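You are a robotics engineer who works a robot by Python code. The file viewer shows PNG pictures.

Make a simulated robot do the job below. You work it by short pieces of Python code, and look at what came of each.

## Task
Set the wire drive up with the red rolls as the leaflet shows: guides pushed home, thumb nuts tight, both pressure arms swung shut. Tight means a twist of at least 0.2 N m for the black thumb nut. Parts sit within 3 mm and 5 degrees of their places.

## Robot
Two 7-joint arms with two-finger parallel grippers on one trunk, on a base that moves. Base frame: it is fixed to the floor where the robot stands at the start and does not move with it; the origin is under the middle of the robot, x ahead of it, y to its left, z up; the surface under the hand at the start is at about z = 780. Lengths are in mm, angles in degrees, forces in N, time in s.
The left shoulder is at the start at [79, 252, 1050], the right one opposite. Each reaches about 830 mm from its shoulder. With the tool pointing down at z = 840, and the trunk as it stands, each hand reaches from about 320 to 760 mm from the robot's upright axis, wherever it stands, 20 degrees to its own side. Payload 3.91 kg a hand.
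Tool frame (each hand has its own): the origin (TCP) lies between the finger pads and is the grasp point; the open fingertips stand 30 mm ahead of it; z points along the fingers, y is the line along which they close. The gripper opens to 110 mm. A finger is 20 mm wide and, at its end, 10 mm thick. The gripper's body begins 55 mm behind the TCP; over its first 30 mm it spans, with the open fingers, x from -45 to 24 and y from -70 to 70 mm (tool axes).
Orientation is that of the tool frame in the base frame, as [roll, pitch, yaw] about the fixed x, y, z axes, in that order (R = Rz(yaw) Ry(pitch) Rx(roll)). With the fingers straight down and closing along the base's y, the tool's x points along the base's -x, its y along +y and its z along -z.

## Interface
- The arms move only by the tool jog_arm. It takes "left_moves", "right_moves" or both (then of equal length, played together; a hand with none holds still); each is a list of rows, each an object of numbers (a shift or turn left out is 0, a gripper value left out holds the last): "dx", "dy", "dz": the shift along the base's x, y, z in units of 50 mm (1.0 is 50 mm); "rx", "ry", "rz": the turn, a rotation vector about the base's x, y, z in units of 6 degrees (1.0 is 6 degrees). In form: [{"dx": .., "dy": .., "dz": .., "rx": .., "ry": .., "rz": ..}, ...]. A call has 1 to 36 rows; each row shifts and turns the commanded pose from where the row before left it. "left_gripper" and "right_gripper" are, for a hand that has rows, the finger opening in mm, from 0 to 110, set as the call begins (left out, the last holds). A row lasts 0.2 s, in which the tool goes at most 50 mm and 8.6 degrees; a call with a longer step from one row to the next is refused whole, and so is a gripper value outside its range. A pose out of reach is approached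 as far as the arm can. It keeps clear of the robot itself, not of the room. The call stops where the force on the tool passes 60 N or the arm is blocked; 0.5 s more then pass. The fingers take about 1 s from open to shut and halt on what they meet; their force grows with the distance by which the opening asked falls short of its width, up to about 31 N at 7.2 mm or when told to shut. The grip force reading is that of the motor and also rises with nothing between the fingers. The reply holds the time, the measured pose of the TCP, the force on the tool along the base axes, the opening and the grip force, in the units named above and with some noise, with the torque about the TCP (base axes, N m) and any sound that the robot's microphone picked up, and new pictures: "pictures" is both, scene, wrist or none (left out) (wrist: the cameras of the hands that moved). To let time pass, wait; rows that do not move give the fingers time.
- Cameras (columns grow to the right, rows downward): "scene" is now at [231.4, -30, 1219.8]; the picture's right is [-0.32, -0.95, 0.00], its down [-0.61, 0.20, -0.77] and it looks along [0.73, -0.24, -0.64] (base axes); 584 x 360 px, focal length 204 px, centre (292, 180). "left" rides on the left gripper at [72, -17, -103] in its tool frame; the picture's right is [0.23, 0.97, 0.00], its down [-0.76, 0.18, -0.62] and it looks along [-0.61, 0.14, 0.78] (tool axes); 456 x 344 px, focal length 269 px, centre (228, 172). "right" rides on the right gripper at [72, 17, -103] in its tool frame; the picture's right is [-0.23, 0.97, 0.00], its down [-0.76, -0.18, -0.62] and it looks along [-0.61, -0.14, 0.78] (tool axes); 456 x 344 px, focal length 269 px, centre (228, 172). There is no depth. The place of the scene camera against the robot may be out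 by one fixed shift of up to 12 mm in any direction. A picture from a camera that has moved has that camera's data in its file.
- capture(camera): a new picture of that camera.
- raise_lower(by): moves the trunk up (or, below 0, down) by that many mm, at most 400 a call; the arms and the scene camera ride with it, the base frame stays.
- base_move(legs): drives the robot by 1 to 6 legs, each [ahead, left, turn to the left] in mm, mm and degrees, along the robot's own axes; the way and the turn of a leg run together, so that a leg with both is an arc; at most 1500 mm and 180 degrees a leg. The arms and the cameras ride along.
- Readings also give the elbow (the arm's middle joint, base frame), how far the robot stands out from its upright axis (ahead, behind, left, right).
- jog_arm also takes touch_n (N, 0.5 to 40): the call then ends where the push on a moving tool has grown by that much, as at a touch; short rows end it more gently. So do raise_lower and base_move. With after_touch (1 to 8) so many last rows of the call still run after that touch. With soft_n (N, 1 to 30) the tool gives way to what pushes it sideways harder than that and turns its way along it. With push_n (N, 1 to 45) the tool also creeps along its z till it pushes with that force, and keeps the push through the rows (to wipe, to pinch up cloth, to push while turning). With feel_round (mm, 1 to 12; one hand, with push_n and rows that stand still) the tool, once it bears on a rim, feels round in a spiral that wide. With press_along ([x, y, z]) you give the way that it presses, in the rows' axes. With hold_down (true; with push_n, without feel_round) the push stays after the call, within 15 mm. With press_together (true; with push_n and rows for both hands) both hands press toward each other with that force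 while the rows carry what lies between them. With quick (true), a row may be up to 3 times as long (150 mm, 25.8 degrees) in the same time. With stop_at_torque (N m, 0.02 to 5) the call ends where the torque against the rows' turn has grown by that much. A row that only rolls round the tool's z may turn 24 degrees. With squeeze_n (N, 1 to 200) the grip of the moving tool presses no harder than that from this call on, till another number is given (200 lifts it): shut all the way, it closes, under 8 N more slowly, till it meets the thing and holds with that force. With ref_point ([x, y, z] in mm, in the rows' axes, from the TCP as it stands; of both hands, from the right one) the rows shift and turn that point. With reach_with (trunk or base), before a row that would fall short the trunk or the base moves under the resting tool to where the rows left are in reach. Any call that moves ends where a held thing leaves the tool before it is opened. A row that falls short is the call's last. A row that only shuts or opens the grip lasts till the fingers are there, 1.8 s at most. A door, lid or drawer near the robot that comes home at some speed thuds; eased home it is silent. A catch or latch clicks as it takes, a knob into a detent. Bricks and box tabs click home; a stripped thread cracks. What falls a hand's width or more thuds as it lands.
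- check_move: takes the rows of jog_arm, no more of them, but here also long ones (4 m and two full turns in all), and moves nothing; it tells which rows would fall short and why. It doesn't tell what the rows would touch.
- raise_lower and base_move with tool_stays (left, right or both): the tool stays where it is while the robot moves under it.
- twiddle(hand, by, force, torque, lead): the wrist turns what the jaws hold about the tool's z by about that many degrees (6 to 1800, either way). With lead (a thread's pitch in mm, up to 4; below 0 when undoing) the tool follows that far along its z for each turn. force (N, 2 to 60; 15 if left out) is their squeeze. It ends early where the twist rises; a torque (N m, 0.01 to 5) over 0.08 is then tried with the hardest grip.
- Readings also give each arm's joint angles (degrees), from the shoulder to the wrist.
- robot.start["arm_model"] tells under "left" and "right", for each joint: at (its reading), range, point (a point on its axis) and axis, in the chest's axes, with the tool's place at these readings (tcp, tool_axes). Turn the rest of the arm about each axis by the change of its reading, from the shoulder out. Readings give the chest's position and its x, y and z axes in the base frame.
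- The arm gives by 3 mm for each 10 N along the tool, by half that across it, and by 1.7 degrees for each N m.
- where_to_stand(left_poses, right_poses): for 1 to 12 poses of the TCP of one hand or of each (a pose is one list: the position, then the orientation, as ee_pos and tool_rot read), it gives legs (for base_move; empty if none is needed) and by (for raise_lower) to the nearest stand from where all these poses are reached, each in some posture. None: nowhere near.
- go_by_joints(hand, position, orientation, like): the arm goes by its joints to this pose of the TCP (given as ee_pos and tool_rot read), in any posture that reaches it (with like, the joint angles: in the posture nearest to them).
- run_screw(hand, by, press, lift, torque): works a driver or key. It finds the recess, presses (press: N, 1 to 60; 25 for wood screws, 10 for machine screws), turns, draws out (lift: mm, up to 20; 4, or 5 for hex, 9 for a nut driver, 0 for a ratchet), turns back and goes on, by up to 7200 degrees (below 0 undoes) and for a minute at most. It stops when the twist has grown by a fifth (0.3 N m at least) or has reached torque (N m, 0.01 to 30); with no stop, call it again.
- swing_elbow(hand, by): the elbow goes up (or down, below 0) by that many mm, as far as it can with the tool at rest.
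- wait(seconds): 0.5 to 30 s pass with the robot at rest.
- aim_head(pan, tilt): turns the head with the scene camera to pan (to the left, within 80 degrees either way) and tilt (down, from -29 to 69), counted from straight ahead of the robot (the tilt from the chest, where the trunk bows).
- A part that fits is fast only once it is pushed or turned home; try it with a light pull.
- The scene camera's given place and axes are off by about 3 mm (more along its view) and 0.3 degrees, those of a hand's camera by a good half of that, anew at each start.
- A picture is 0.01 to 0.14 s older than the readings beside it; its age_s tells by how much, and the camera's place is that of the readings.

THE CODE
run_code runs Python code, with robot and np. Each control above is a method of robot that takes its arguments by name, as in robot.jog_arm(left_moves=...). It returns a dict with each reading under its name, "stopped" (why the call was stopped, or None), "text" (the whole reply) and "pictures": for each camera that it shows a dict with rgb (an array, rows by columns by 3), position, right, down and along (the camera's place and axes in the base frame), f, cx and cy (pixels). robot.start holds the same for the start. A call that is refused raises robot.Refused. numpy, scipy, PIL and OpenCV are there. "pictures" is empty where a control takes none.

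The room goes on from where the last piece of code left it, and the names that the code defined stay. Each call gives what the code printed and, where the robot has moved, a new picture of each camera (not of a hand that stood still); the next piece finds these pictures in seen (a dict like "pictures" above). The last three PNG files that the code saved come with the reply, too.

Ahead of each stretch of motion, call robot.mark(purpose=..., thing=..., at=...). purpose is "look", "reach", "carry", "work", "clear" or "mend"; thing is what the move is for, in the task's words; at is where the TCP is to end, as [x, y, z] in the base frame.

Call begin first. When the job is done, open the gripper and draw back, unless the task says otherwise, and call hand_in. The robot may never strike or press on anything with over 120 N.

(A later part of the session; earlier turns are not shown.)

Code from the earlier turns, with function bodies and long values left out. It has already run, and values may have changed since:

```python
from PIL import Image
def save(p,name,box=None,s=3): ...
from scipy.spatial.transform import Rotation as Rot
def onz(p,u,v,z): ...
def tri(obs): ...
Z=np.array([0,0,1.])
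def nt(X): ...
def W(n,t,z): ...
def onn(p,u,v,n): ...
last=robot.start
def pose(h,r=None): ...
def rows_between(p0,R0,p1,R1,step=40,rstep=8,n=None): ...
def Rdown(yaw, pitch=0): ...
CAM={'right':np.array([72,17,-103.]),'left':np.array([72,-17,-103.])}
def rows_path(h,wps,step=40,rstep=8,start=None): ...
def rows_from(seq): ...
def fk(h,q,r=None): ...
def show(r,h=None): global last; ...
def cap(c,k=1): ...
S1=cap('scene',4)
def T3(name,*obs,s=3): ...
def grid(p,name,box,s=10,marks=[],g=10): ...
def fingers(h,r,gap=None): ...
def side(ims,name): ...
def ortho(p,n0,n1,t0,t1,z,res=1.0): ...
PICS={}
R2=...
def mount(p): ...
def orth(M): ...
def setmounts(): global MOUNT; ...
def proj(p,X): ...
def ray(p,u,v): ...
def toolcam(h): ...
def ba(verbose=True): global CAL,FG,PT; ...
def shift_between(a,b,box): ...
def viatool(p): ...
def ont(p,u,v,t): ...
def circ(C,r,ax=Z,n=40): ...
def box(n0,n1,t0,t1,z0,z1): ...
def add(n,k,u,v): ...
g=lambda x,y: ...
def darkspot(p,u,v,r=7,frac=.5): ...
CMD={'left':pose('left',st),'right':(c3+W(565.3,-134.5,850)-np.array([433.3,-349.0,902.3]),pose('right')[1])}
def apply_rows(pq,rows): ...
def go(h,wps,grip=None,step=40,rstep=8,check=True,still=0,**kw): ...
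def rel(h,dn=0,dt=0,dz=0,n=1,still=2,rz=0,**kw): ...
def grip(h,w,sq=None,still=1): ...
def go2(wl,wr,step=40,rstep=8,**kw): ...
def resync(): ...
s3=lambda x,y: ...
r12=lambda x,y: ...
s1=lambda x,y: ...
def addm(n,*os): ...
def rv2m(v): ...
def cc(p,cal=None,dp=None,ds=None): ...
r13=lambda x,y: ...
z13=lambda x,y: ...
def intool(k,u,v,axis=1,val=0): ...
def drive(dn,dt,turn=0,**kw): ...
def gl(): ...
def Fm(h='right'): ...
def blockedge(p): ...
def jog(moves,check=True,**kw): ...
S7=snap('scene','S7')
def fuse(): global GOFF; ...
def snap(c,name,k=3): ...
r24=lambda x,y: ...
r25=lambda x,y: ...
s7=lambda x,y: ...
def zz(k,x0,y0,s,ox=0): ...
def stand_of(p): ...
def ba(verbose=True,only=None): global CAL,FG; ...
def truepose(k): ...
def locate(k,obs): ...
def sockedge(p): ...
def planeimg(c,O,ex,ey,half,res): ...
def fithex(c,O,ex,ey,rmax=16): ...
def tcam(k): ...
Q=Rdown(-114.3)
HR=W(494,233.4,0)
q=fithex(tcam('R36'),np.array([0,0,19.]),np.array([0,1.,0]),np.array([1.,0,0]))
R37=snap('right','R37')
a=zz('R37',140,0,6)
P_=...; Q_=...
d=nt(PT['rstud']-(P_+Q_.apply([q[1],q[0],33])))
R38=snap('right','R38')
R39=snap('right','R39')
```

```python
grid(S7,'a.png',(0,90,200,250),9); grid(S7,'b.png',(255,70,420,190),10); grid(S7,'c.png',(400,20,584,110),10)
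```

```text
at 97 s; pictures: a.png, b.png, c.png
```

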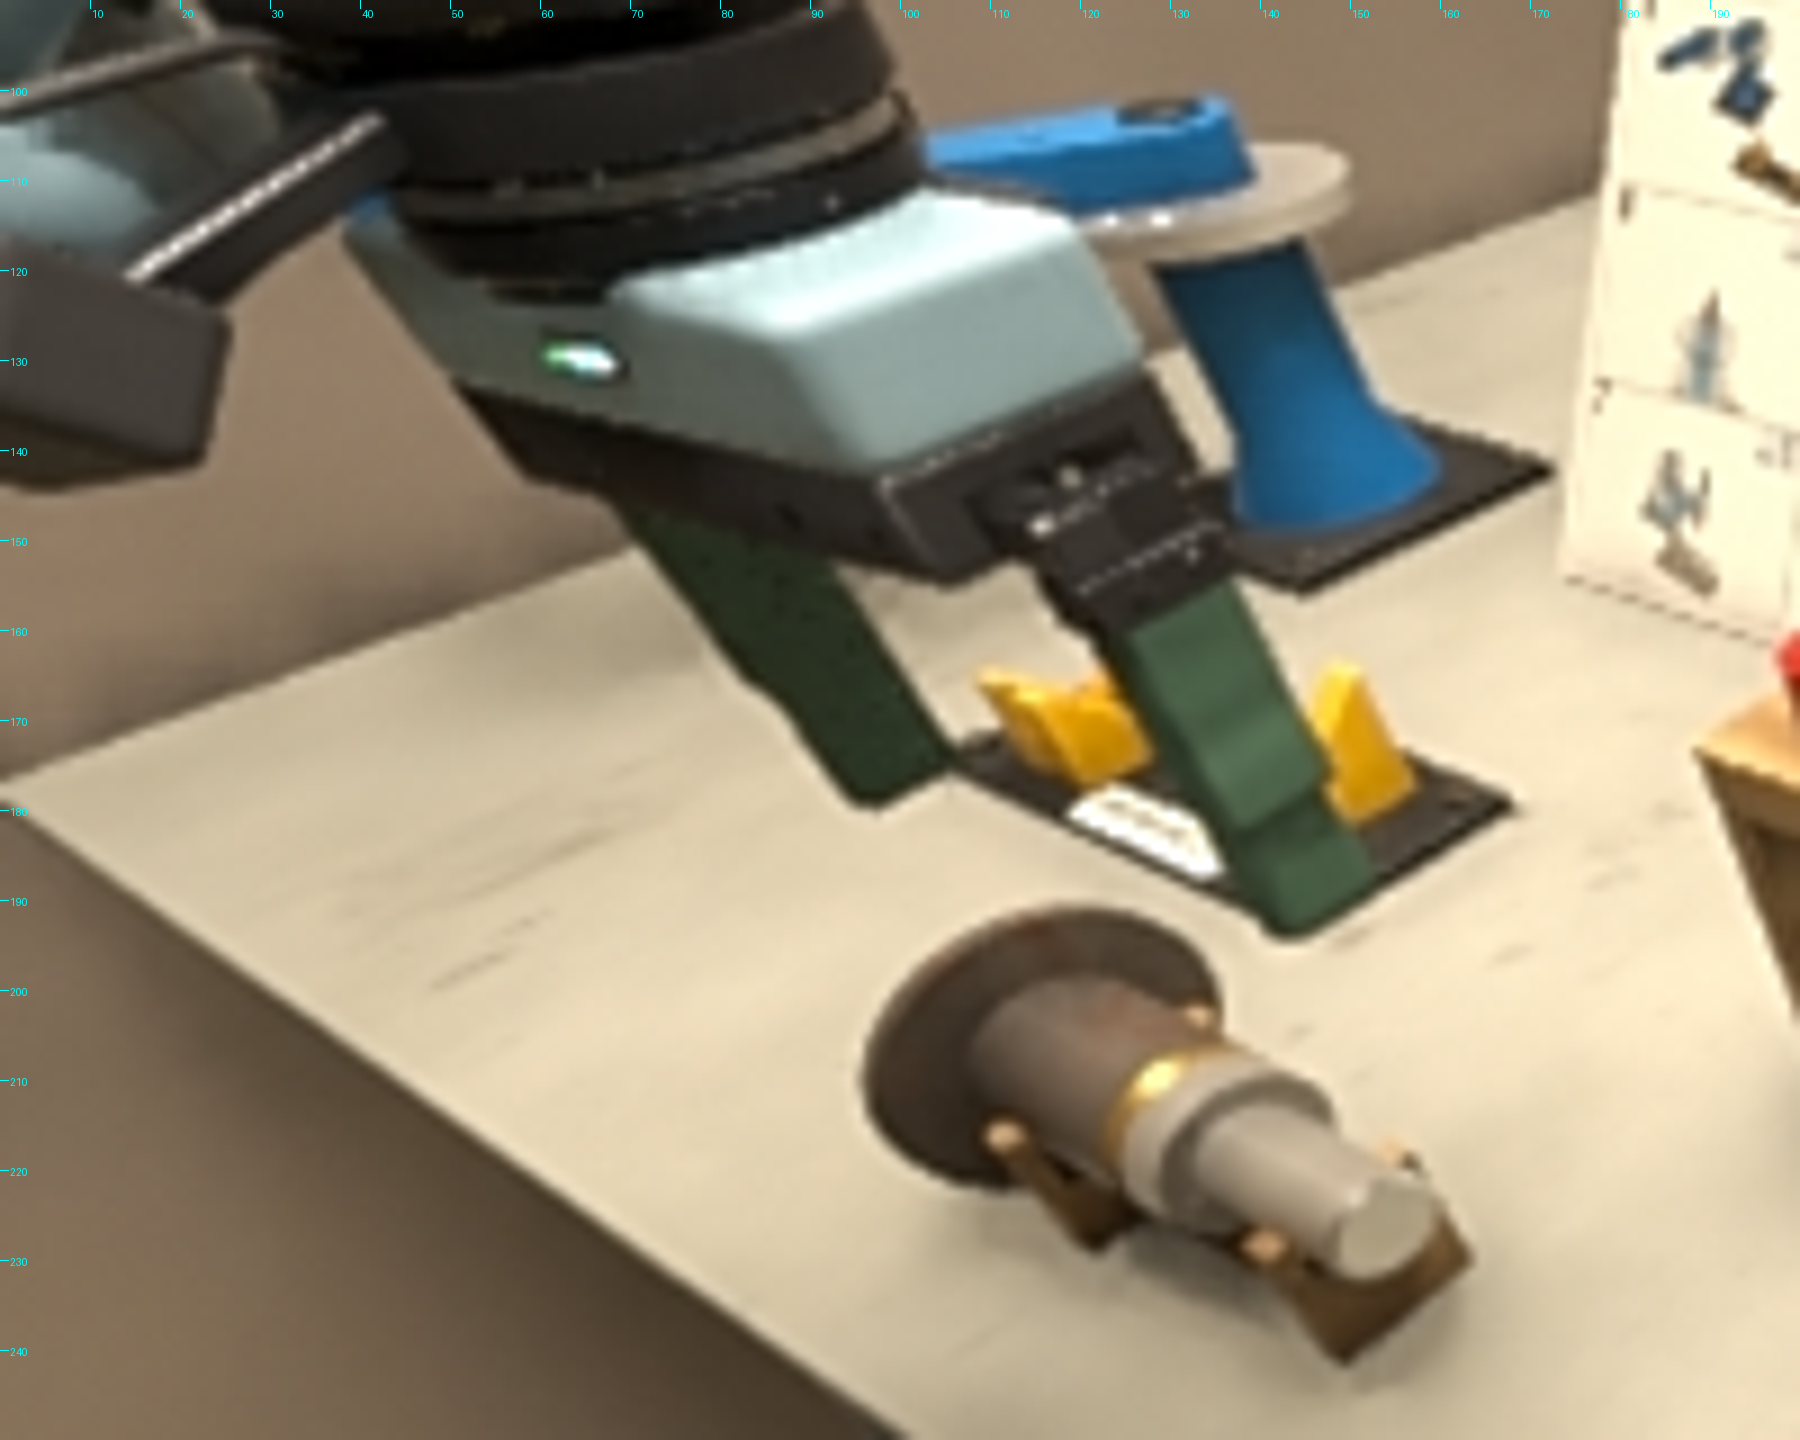

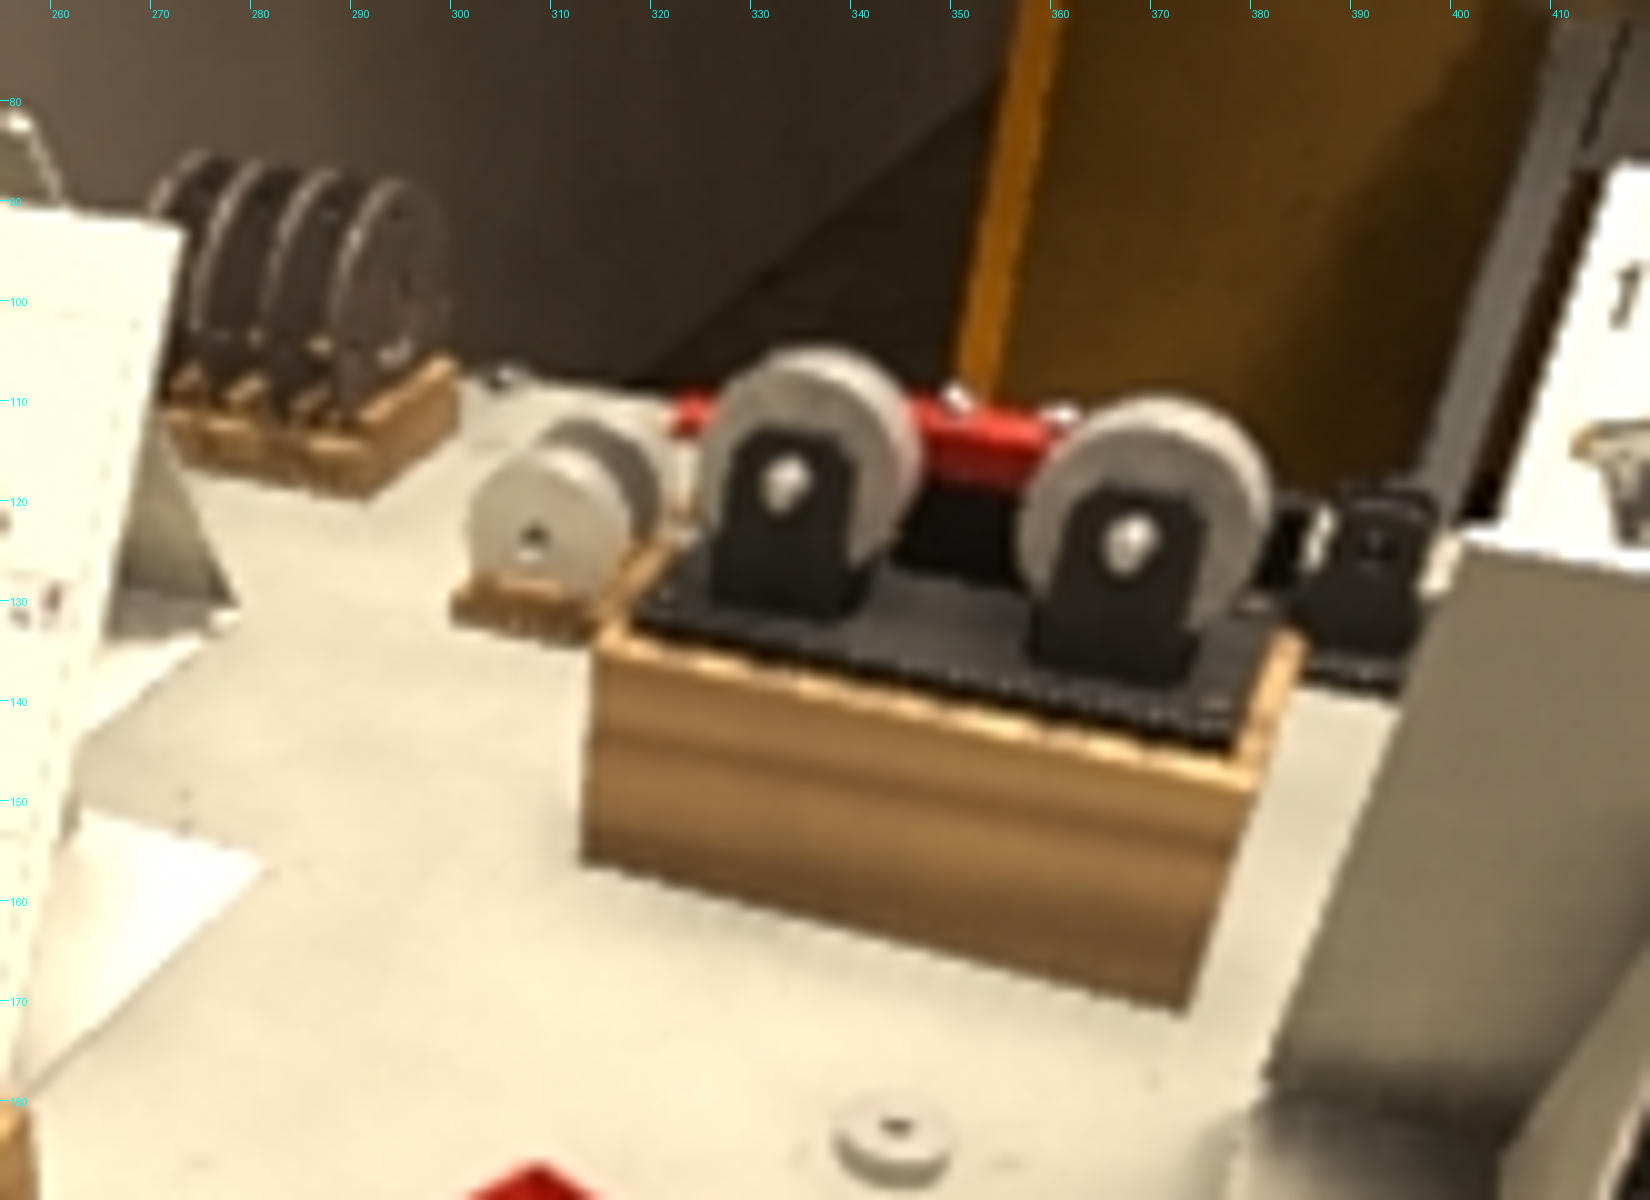

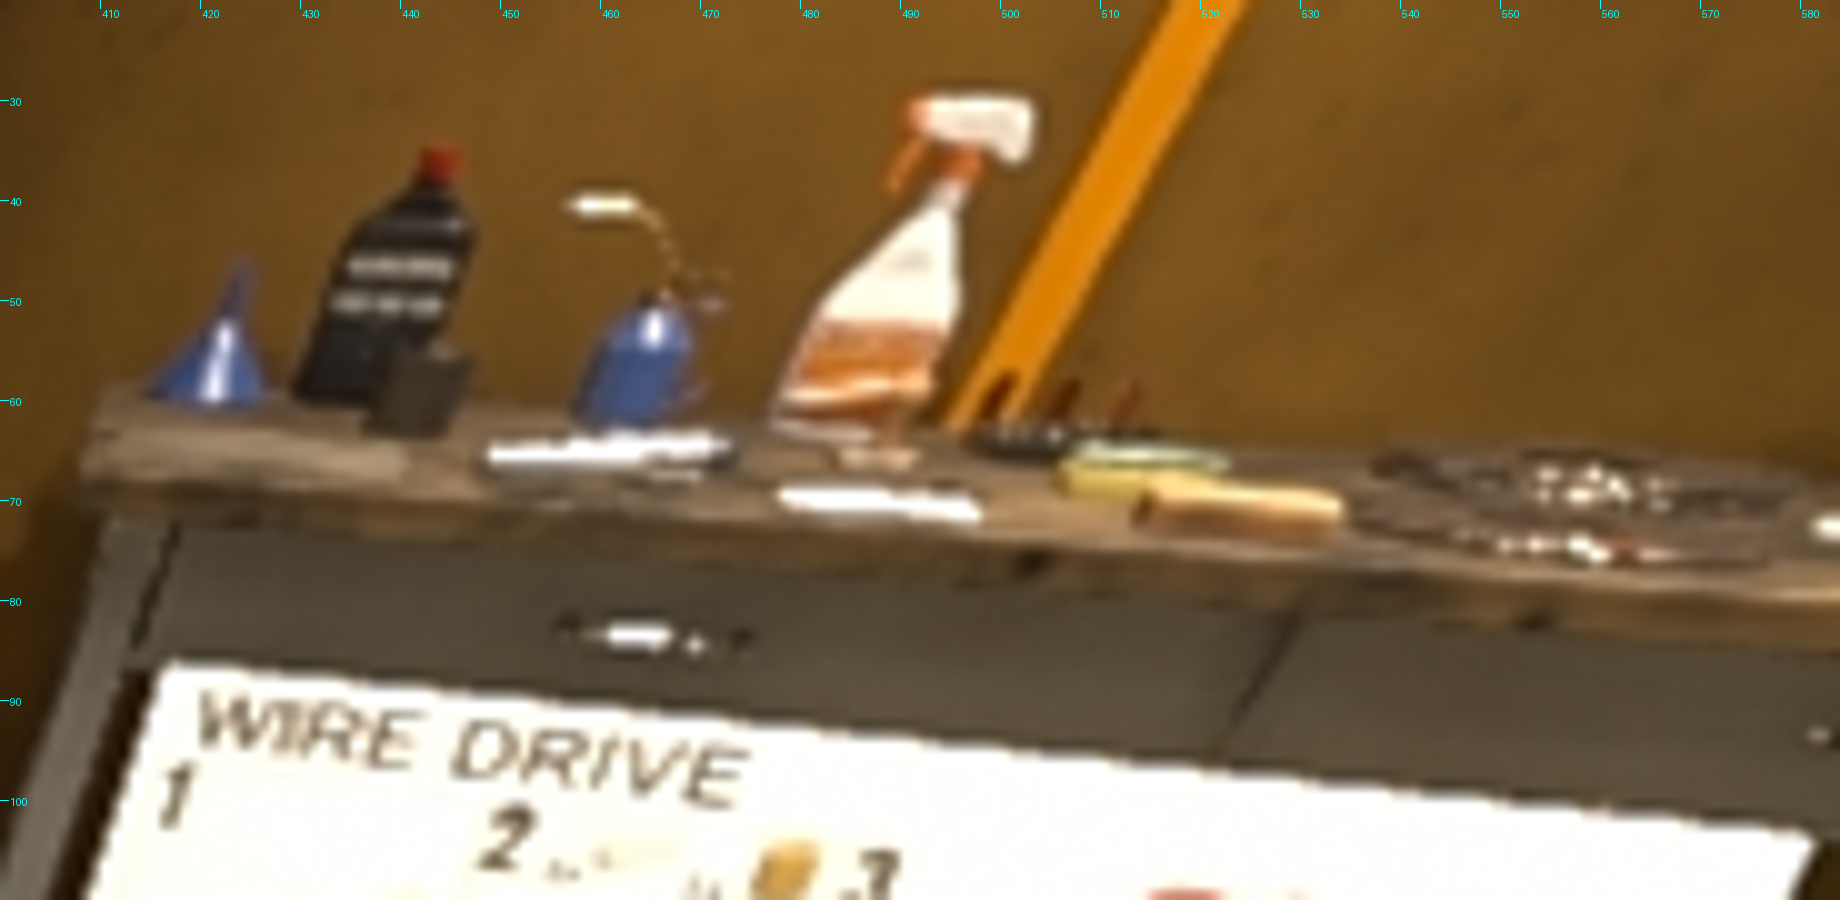

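```python
Ql=Rdown(-28,12); P=W(540,760,1290)-Ql.apply(CAM['left'])
robot.mark(purpose='look',thing='second red roll',at=P.tolist())
p_,q_=CMD['left']
go('left',[(p_+W(50,5,70),Rdown(-21,5)),(P,Ql)],still=1)
L3=snap('left','L3'); Image.fromarray(L3['rgb'].astype(np.uint8)).rotate(180).resize((456*4,344*4),Image.LANCZOS).save('l.png')
```

```text
t 99.9 stopped: None
left [893.4, 440.4, 1208.1] nt [ 630.3  771.2 1208.1] [-179.9, 11.9, 152.3] F [0.0, -0.7, 0.4] M [0.01, 0.02, 0.0] gap 109.8 0.0 q [156.7, 28.5, -87.1, 20.5, 86.2, -113.2, -17.4]
   left joints allow a turn about the tool's z of : [150.0, -200.0]
  cmd nt [ 632.7  771.4 1204.2]
at 100 s; pictures: scene, left, l.png
```

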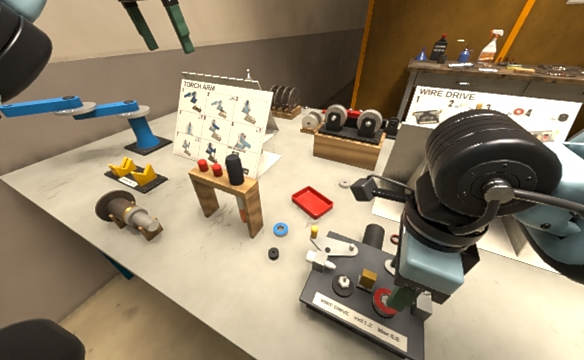

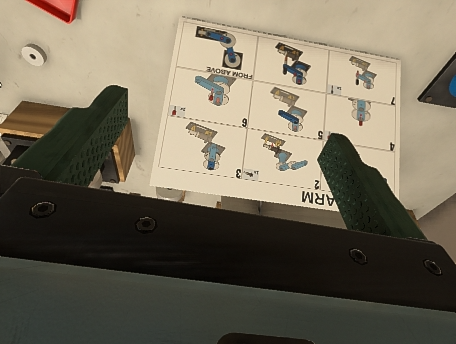

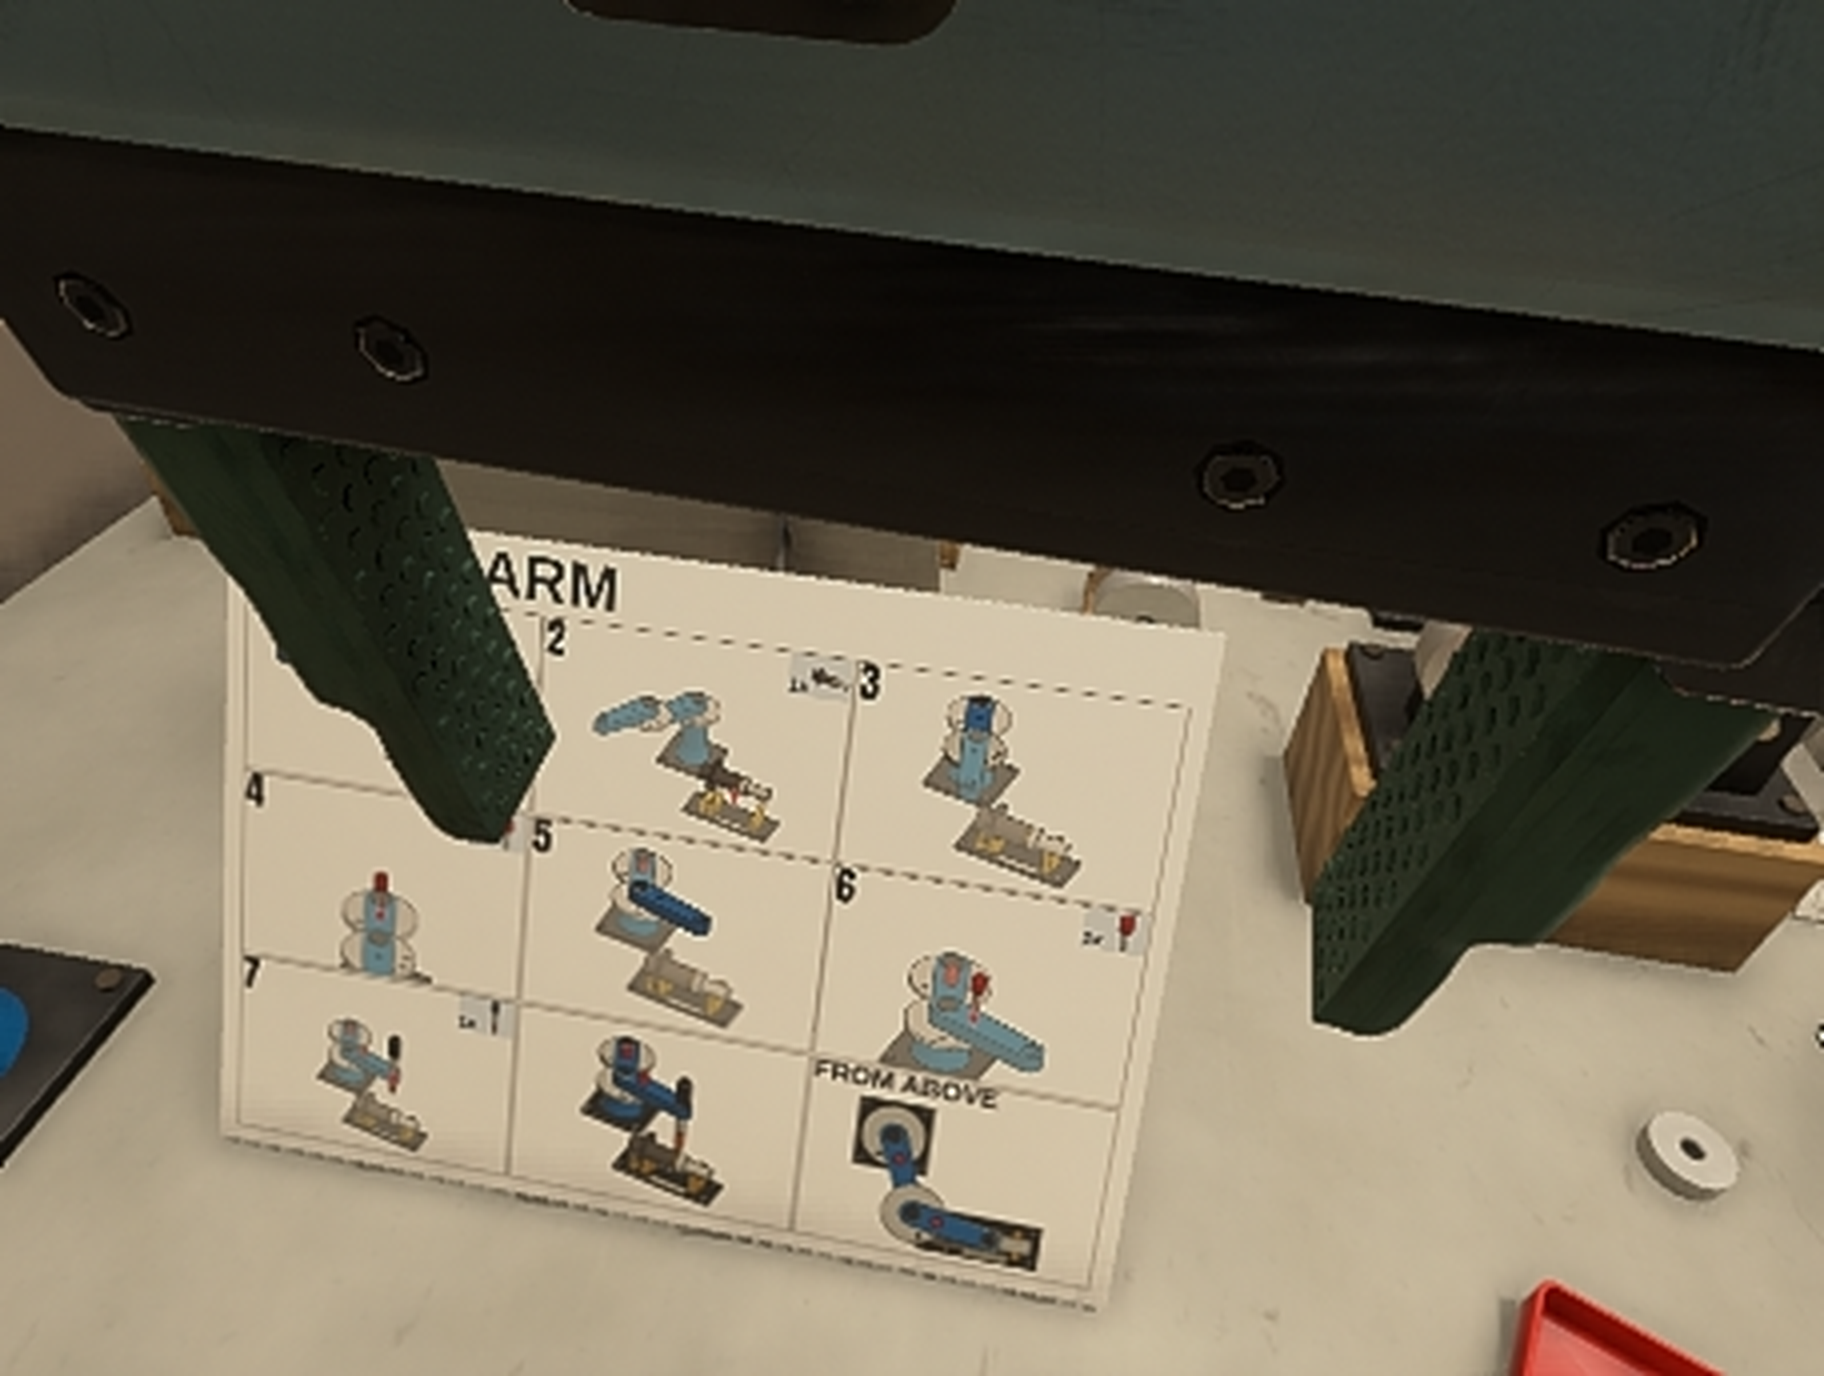

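```python
for (n,t,z,pit) in [(520,620,1400,30),(490,620,1400,30),(470,620,1400,30),(470,640,1370,30)]:
    Ql=Rdown(-27,pit); P=W(n,t,z)-Ql.apply(CAM['left'])
    c=robot.check_move(left_moves=rows_path('left',[(P,Ql)],start=CMD['left']))['text']; print(c)
    if c.startswith('every'): break
robot.mark(purpose='look',thing='second red roll',at=P.tolist())
go('left',[(P,Ql)],still=1)
L4=snap('left','L4',5); Image.fromarray(L4['rgb'].astype(np.uint8)).crop((0,0,456,245)).rotate(180).resize((456*4,245*4),Image.LANCZOS).save('l.png')
```

```text
every row is in reach
t 101.6 stopped: None
left [837.4, 313.1, 1349.8] nt [ 632.2  632.2 1349.8] [-179.7, 29.8, 153.0] F [0.5, 0.2, 0.0] M [0.0, 0.0, -0.01] gap 109.8 0.0 q [168.6, 17.8, -82.8, 22.9, 89.8, -108.4, -1.0]
   left joints allow a turn about the tool's z of : [170.0, -170.0]
  cmd nt [ 634.5  632.  1346.8]
at 102 s; pictures: scene, left, l.png
```

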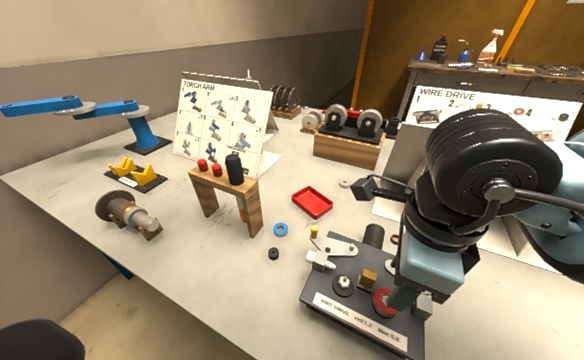

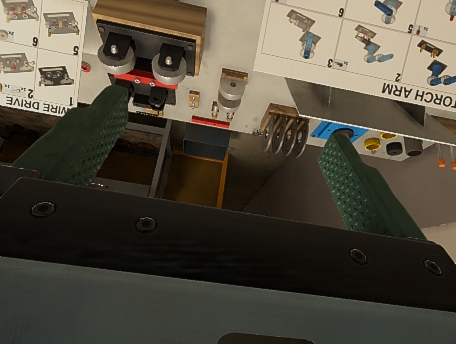

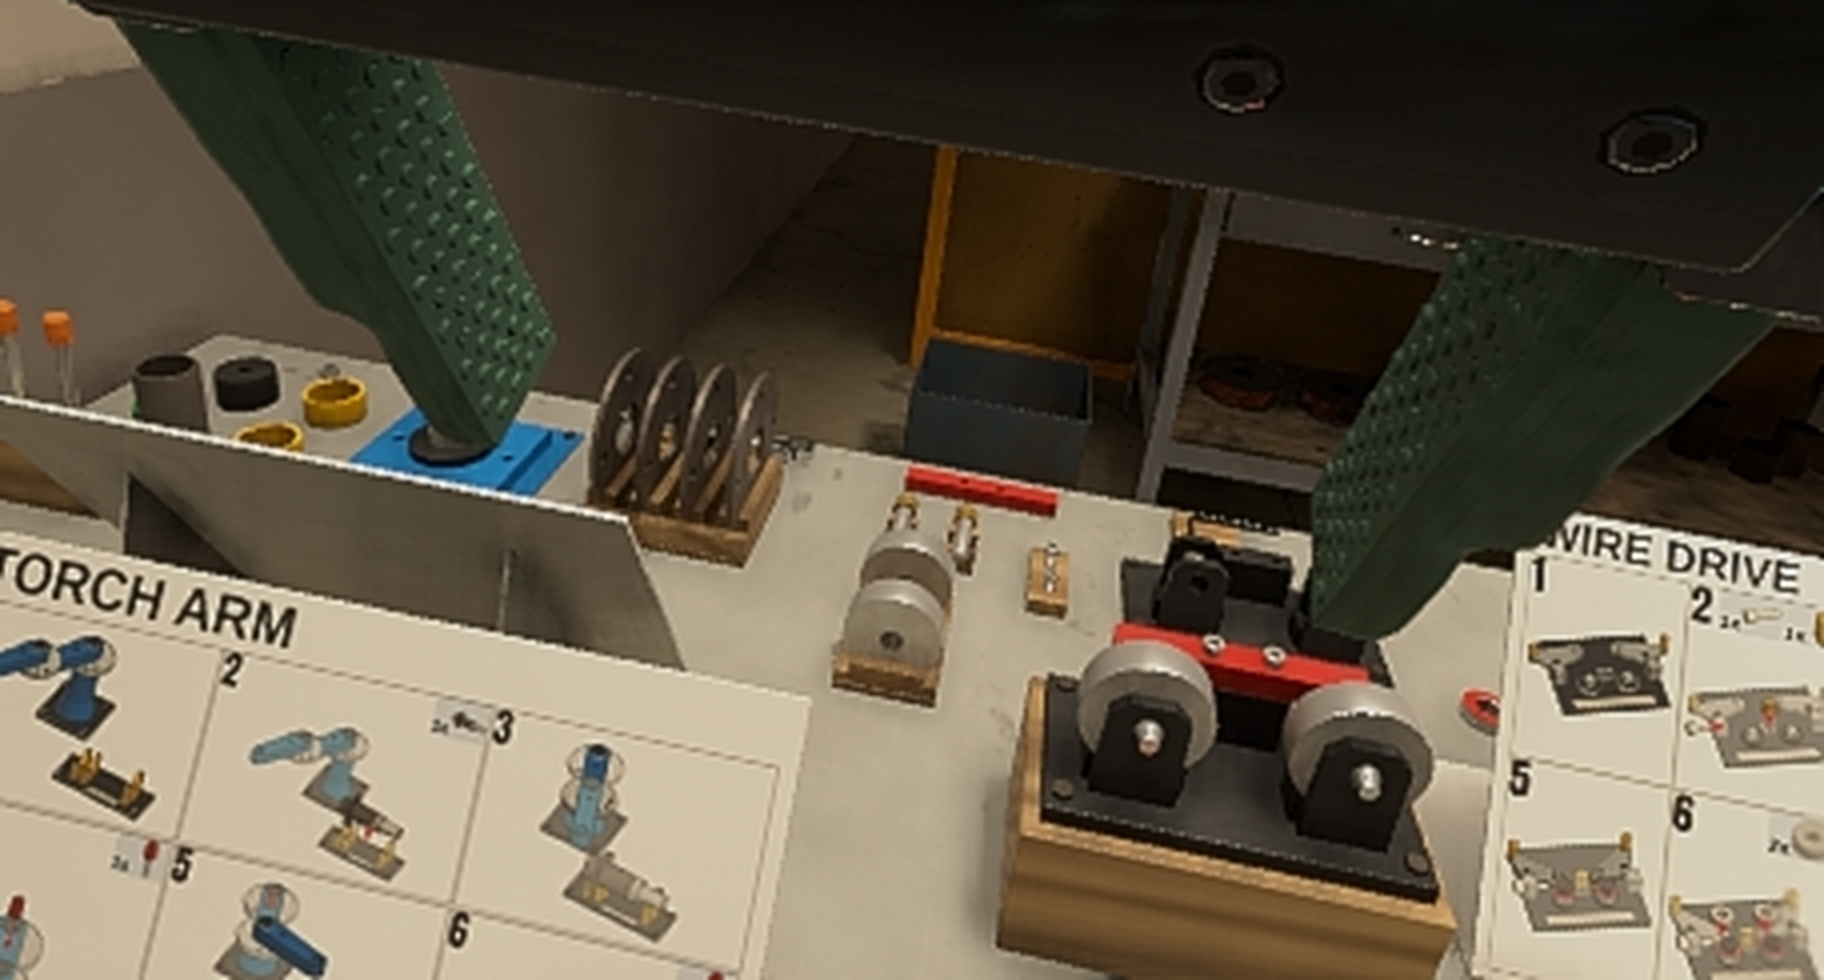

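```python
print('red2',nt(onz(cc(L4),84.5,68,794)))
add('grey2','L3',456-1693/4,344-1150/4)
print('bench leg',nt(onz(cc(S1),1293/3,404/3,0)),nt(onz(cc(R2),1148/4,100/4,0)))
ortho(cc(S1),-500,4000,-3500,1000,0,4).save('a.png'); ortho(cc(R2),-500,4000,-3500,1000,0,4).save('b.png')
print(last['stands out'],last['robot x, y, heading'])
grid(L4,'c.png',(60,45,120,95),14)
```

```text
red2 [1303.7  171.1  794. ]
bench leg [ 2785.7 -1443.6     0. ] [2747.   249.6    0. ]
[638.0, 314.0, 400.0, 432.0] [167.1, 200.7, -18.0]
at 102 s; pictures: a.png, b.png, c.png
```

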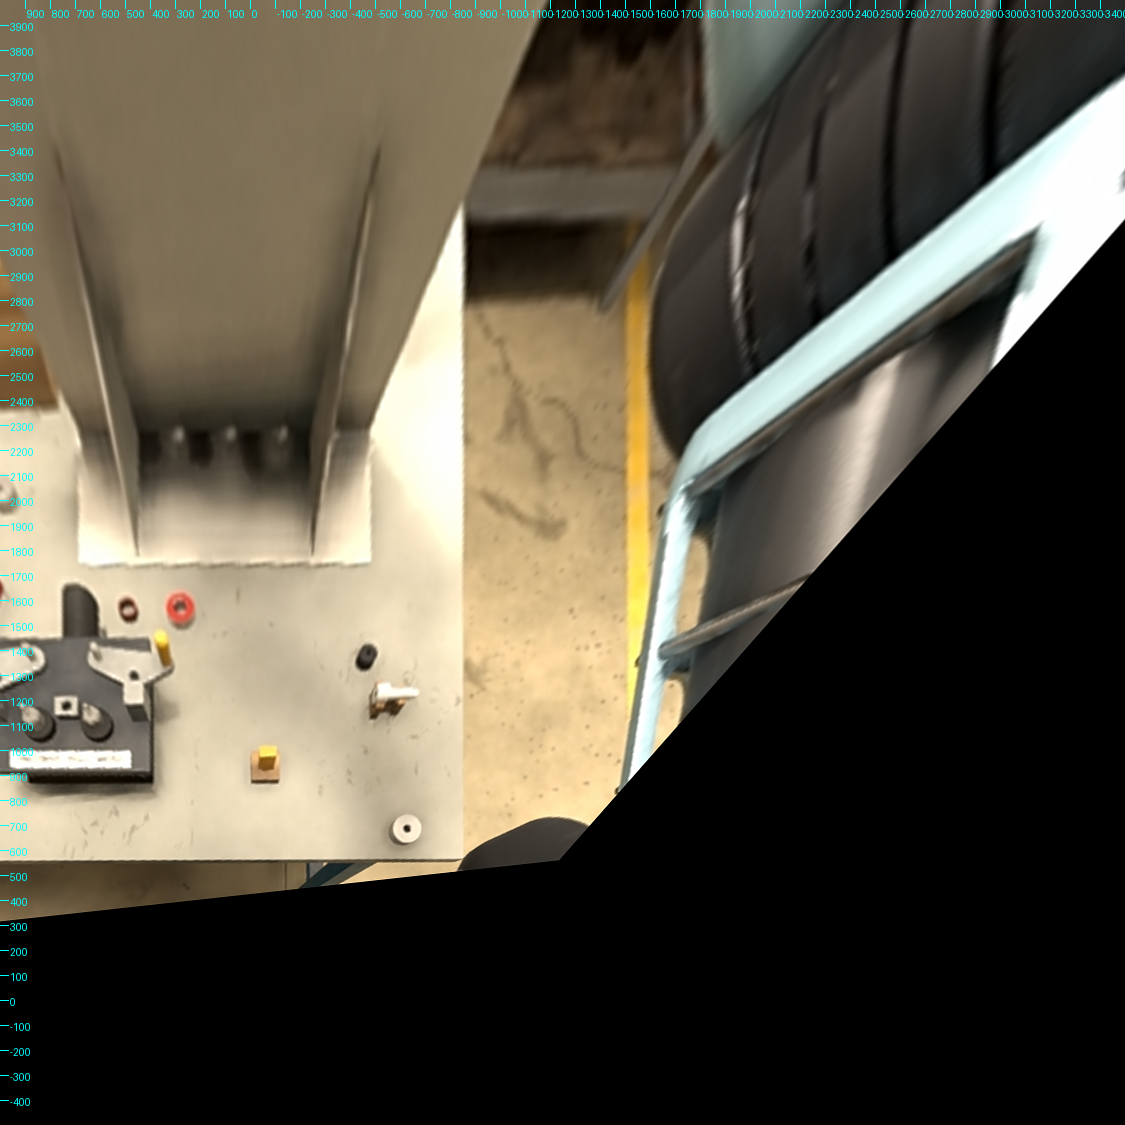

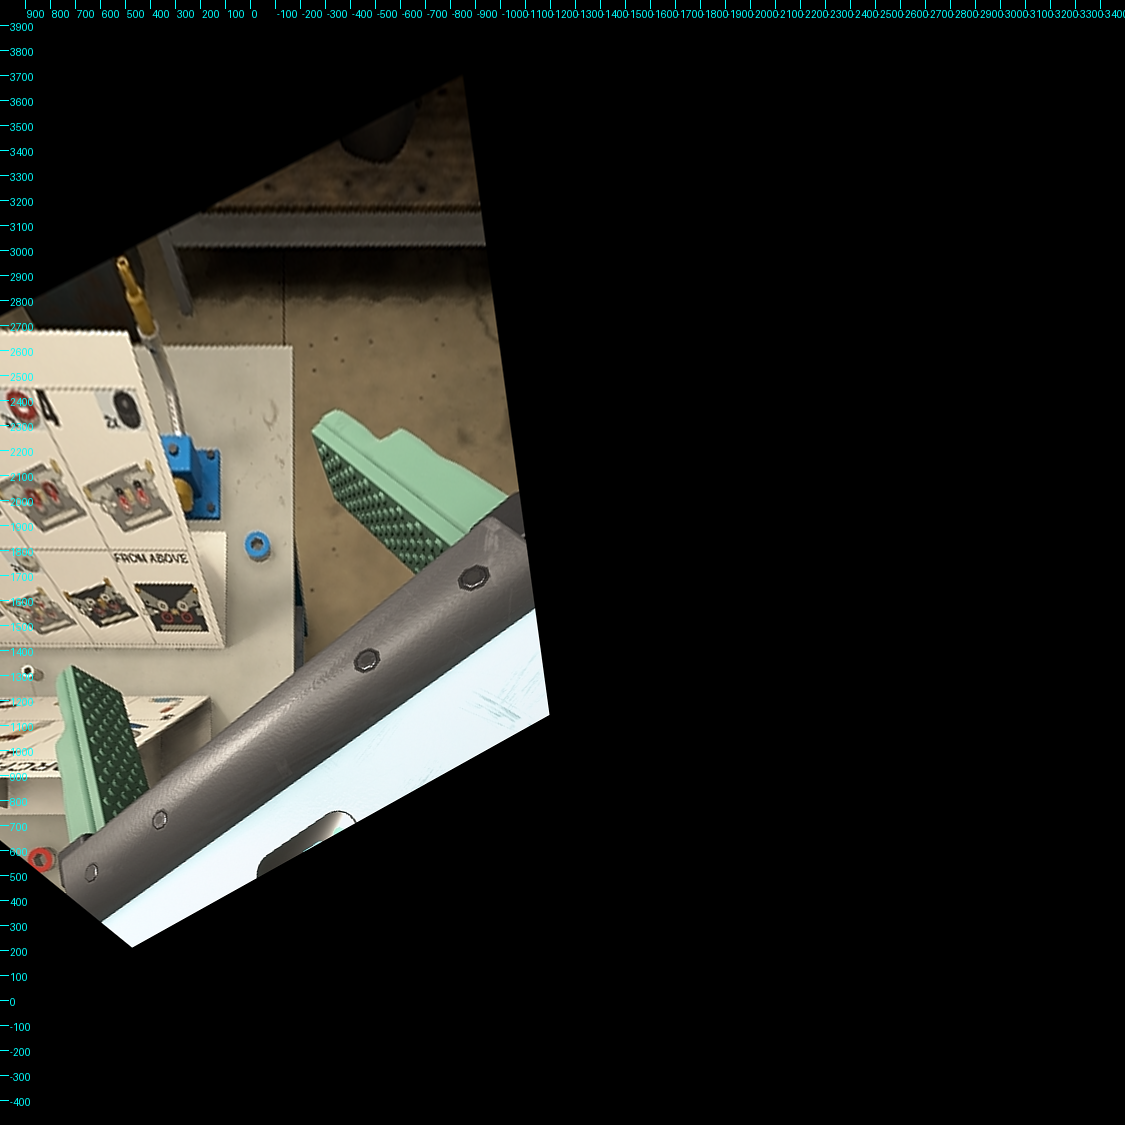

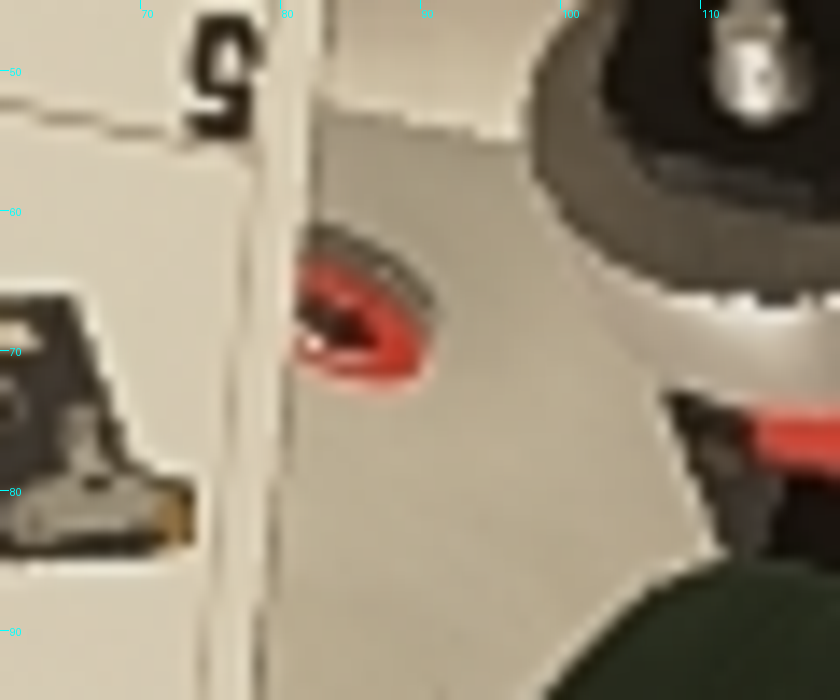

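```python
def RB(x,y,z):
    b=last['robot x, y, heading']; return np.array([b[0],b[1],0])+Rot.from_euler('z',b[2],degrees=True).apply([x,y,z])
hd=last['robot x, y, heading'][2]
robot.mark(purpose='reach',thing='second red roll',at=RB(400,-170,960).tolist())
go2([(RB(400,230,980),Rdown(hd))],[(RB(400,-170,960),Rdown(hd-60))])
robot.mark(purpose='look',thing='way round the table',at=last['right_ee_pos'])
show(robot.aim_head(pan=-80,tilt=25)); print(last['stands out'],last['left_elbow'],last['right_elbow'])
S10=snap('scene','S10'); R41=snap('right','R41'); L5=snap('left','L5'); save(S10,'s.png')
side([ortho(cc(k),-1200,1400,-2200,600,0,5) for k in('R3','R11','R25')],'a.png')
```

```text
t 104.4 stopped: None
left [615.9, 295.6, 974.3] nt [437.9 524.4 974.3] [-179.8, 0.1, 162.1] F [0.9, 0.6, 1.1] M [0.01, -0.02, 0.01] gap 109.8 0.1 q [141.9, 55.6, -89.4, 127.0, 108.4, -96.3, 72.7]
right [495.4, -84.1, 960.9] nt [485.7 128.9 960.9] [-179.9, 0.1, 102.4] F [-0.3, -0.4, -0.4] M [0.0, -0.01, -0.01] gap 52.4 0.0 q [125.9, 44.0, -73.8, 125.4, -77.4, 103.6, -37.0]
   left joints allow a turn about the tool's z of : [250.0, -100.0]
   right joints allow a turn about the tool's z of : [210.0, -130.0]
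  cmd nt [440.2 525.7 980. ]
  cmd nt [485.5 128.3 960. ]
t 106.5 stopped: None
left [615.9, 295.5, 974.8] nt [437.9 524.3 974.8] [-179.8, 0.1, 162.0] F [0.0, 0.1, 0.6] M [0.03, 0.03, 0.02] gap 109.8 0.0 q [142.0, 55.6, -89.3, 126.9, 108.5, -96.4, 72.6]
right [495.6, -84.2, 960.7] nt [485.9 128.9 960.7] [-179.8, 0.1, 102.1] F [0.2, -0.3, -0.4] M [0.0, 0.0, -0.01] gap 52.4 0.2 q [125.9, 43.9, -73.9, 125.4, -77.3, 103.6, -36.9]
[462.0, 314.0, 573.0, 533.0] [591.1, 602.0, 1120.9] [344.1, -342.1, 1073.4]
at 107 s; pictures: scene, right, left, s.png, a.png
```

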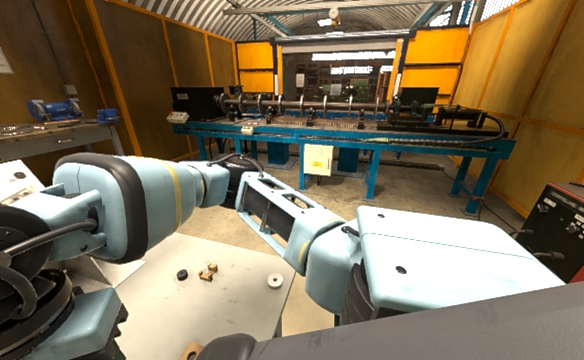

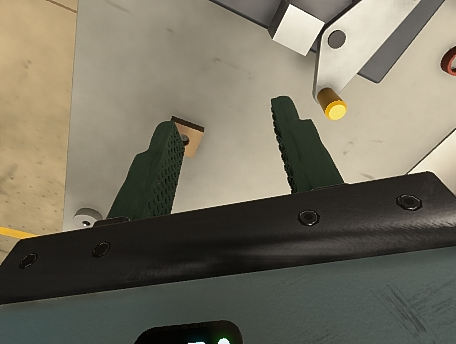

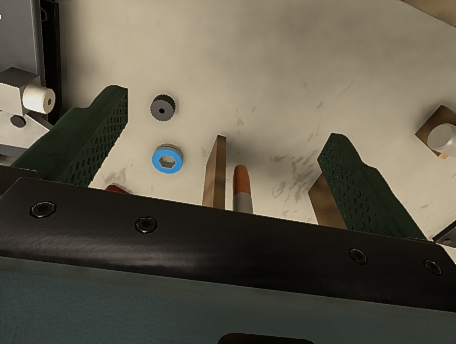

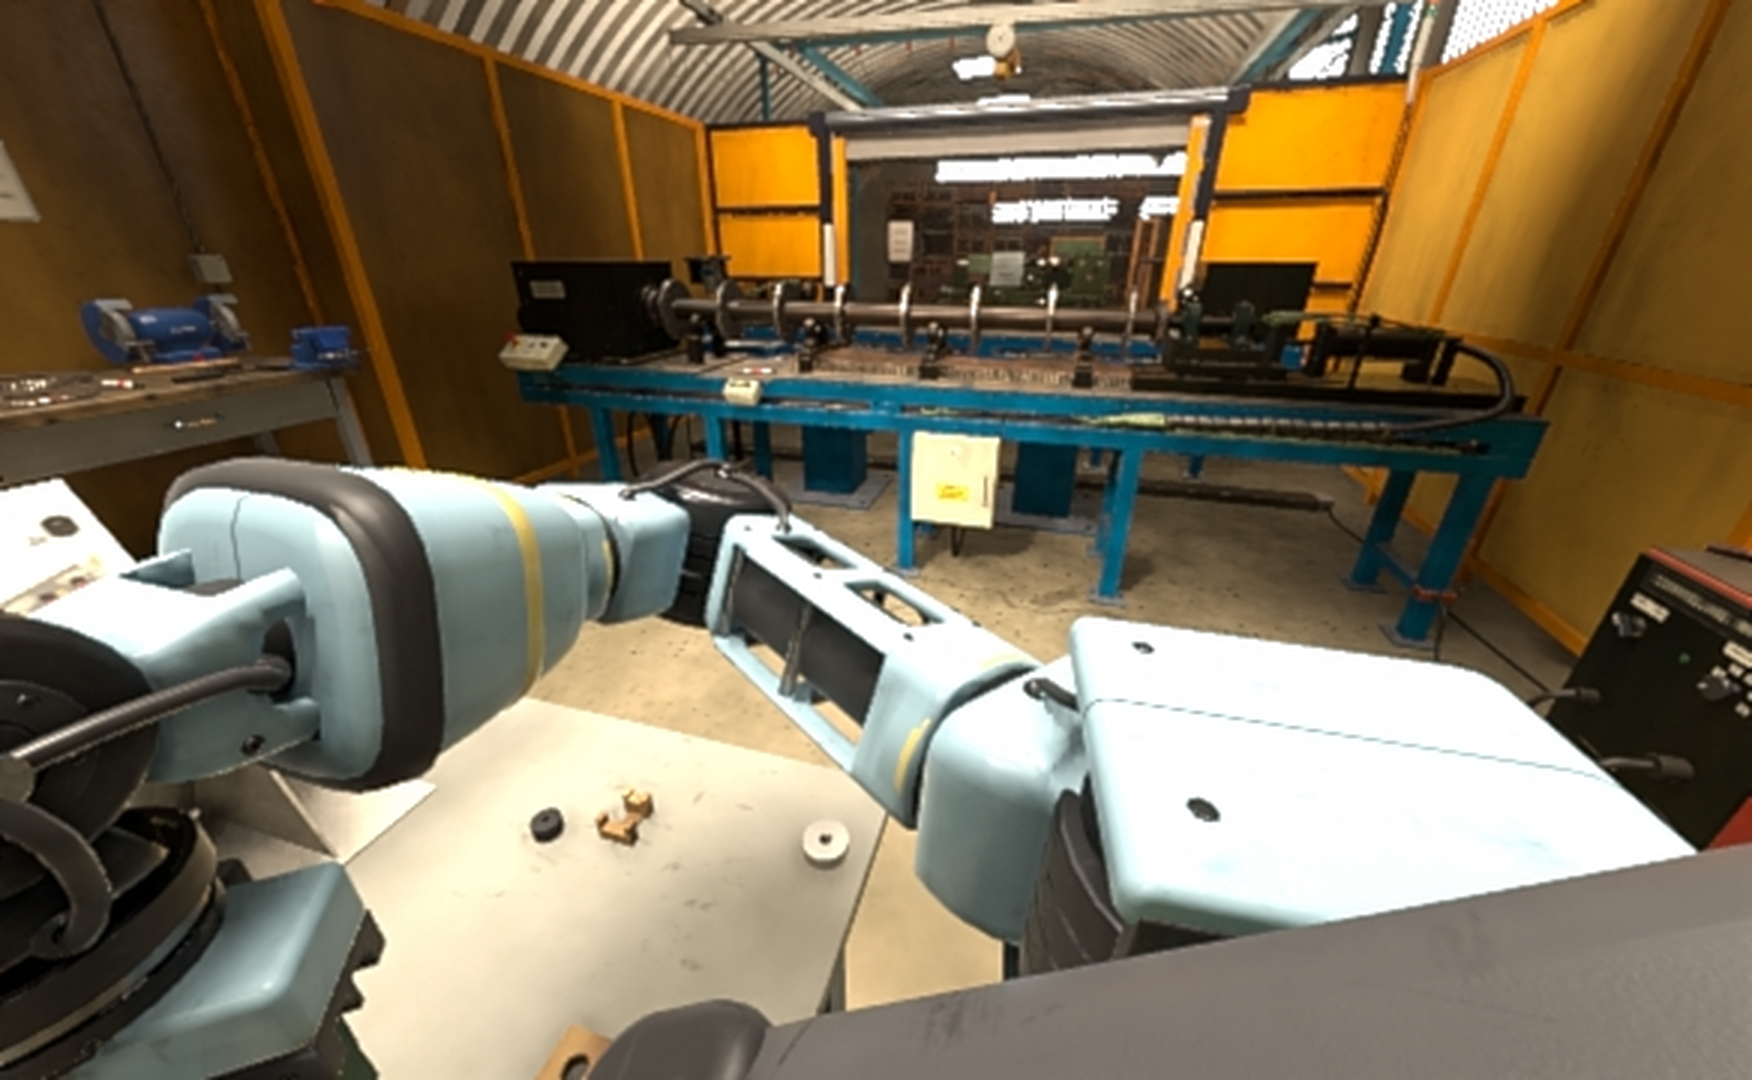

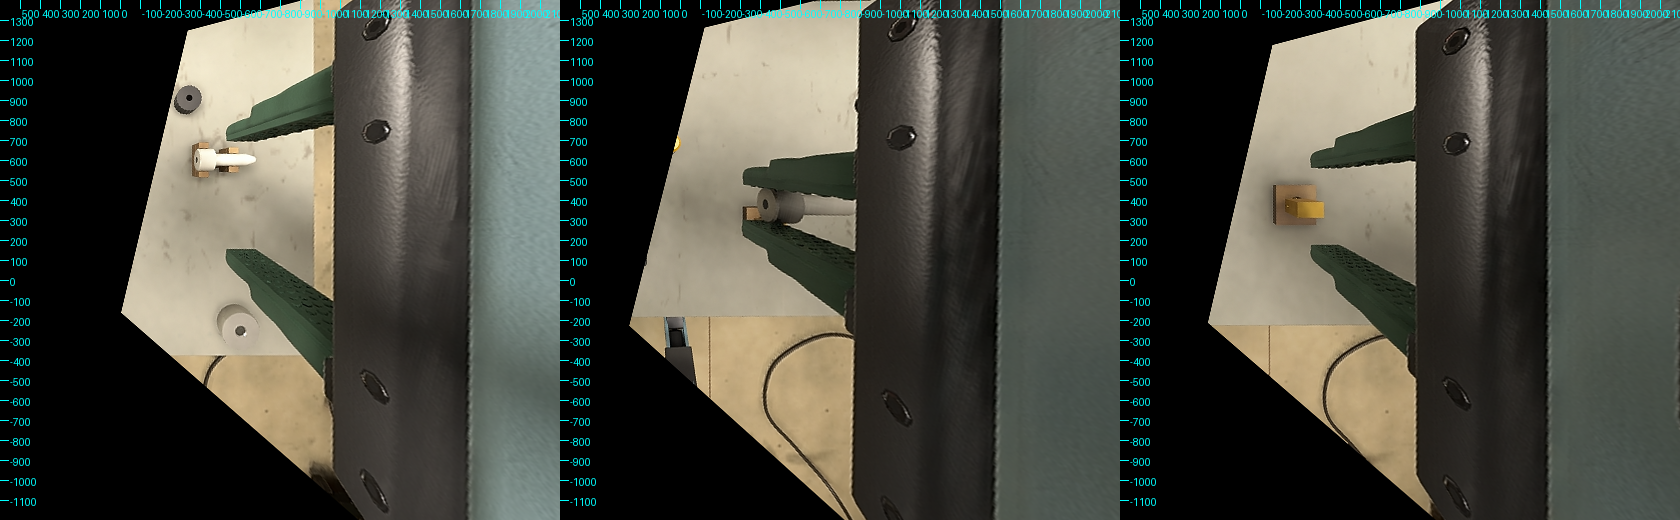

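```python
def az(p,u,v): o,d=ray(cc(p),u,v); return nt(o)[:2],nt(d)[:2]/np.linalg.norm(d[:2])
def cross(a,b): s=np.linalg.solve(np.c_[a[1],-b[1]],b[0]-a[0]); return a[0]+s[0]*a[1]
side([grid(S1,None,(335,320,430,360),8),grid(S10,None,(255,290,300,350),8),grid(R2,None,(245,120,305,205),6)],'a.png')
for uv in [(355,360),(385,360)]:
    for uv2 in [(274,338),(282,335)]: print(cross(az(S1,*uv),az(S10,*uv2)))
for k in('R12','R13','R14','R24','R40'): print(k,PICS[k]['base'],nt(np.array([*PICS[k]['base'][:2],0])))
side([ortho(cc(k),-400,500,-200,700,200,2) for k in('R12','R13','R14','R40')],'b.png')
side([grid(PICS[k],None,(0,0,456,240),2) for k in('L1','R10')],'c.png')
```

```text
[ 361.7 -101.4]
[322.5 -55.2]
[ 513.1 -423.4]
[ 378.9 -199.4]
R12 [147.8, 153.7, -18.1] [ 70.8 201.2   0. ]
R13 [147.8, 153.8, -18.1] [ 70.7 201.2   0. ]
R14 [167.1, 200.7, -18.0] [ 68.8 251.9   0. ]
R24 [167.1, 200.7, -18.0] [ 68.8 251.9   0. ]
R40 [167.1, 200.7, -18.0] [ 68.8 251.9   0. ]
at 107 s; pictures: a.png, b.png, c.png
```

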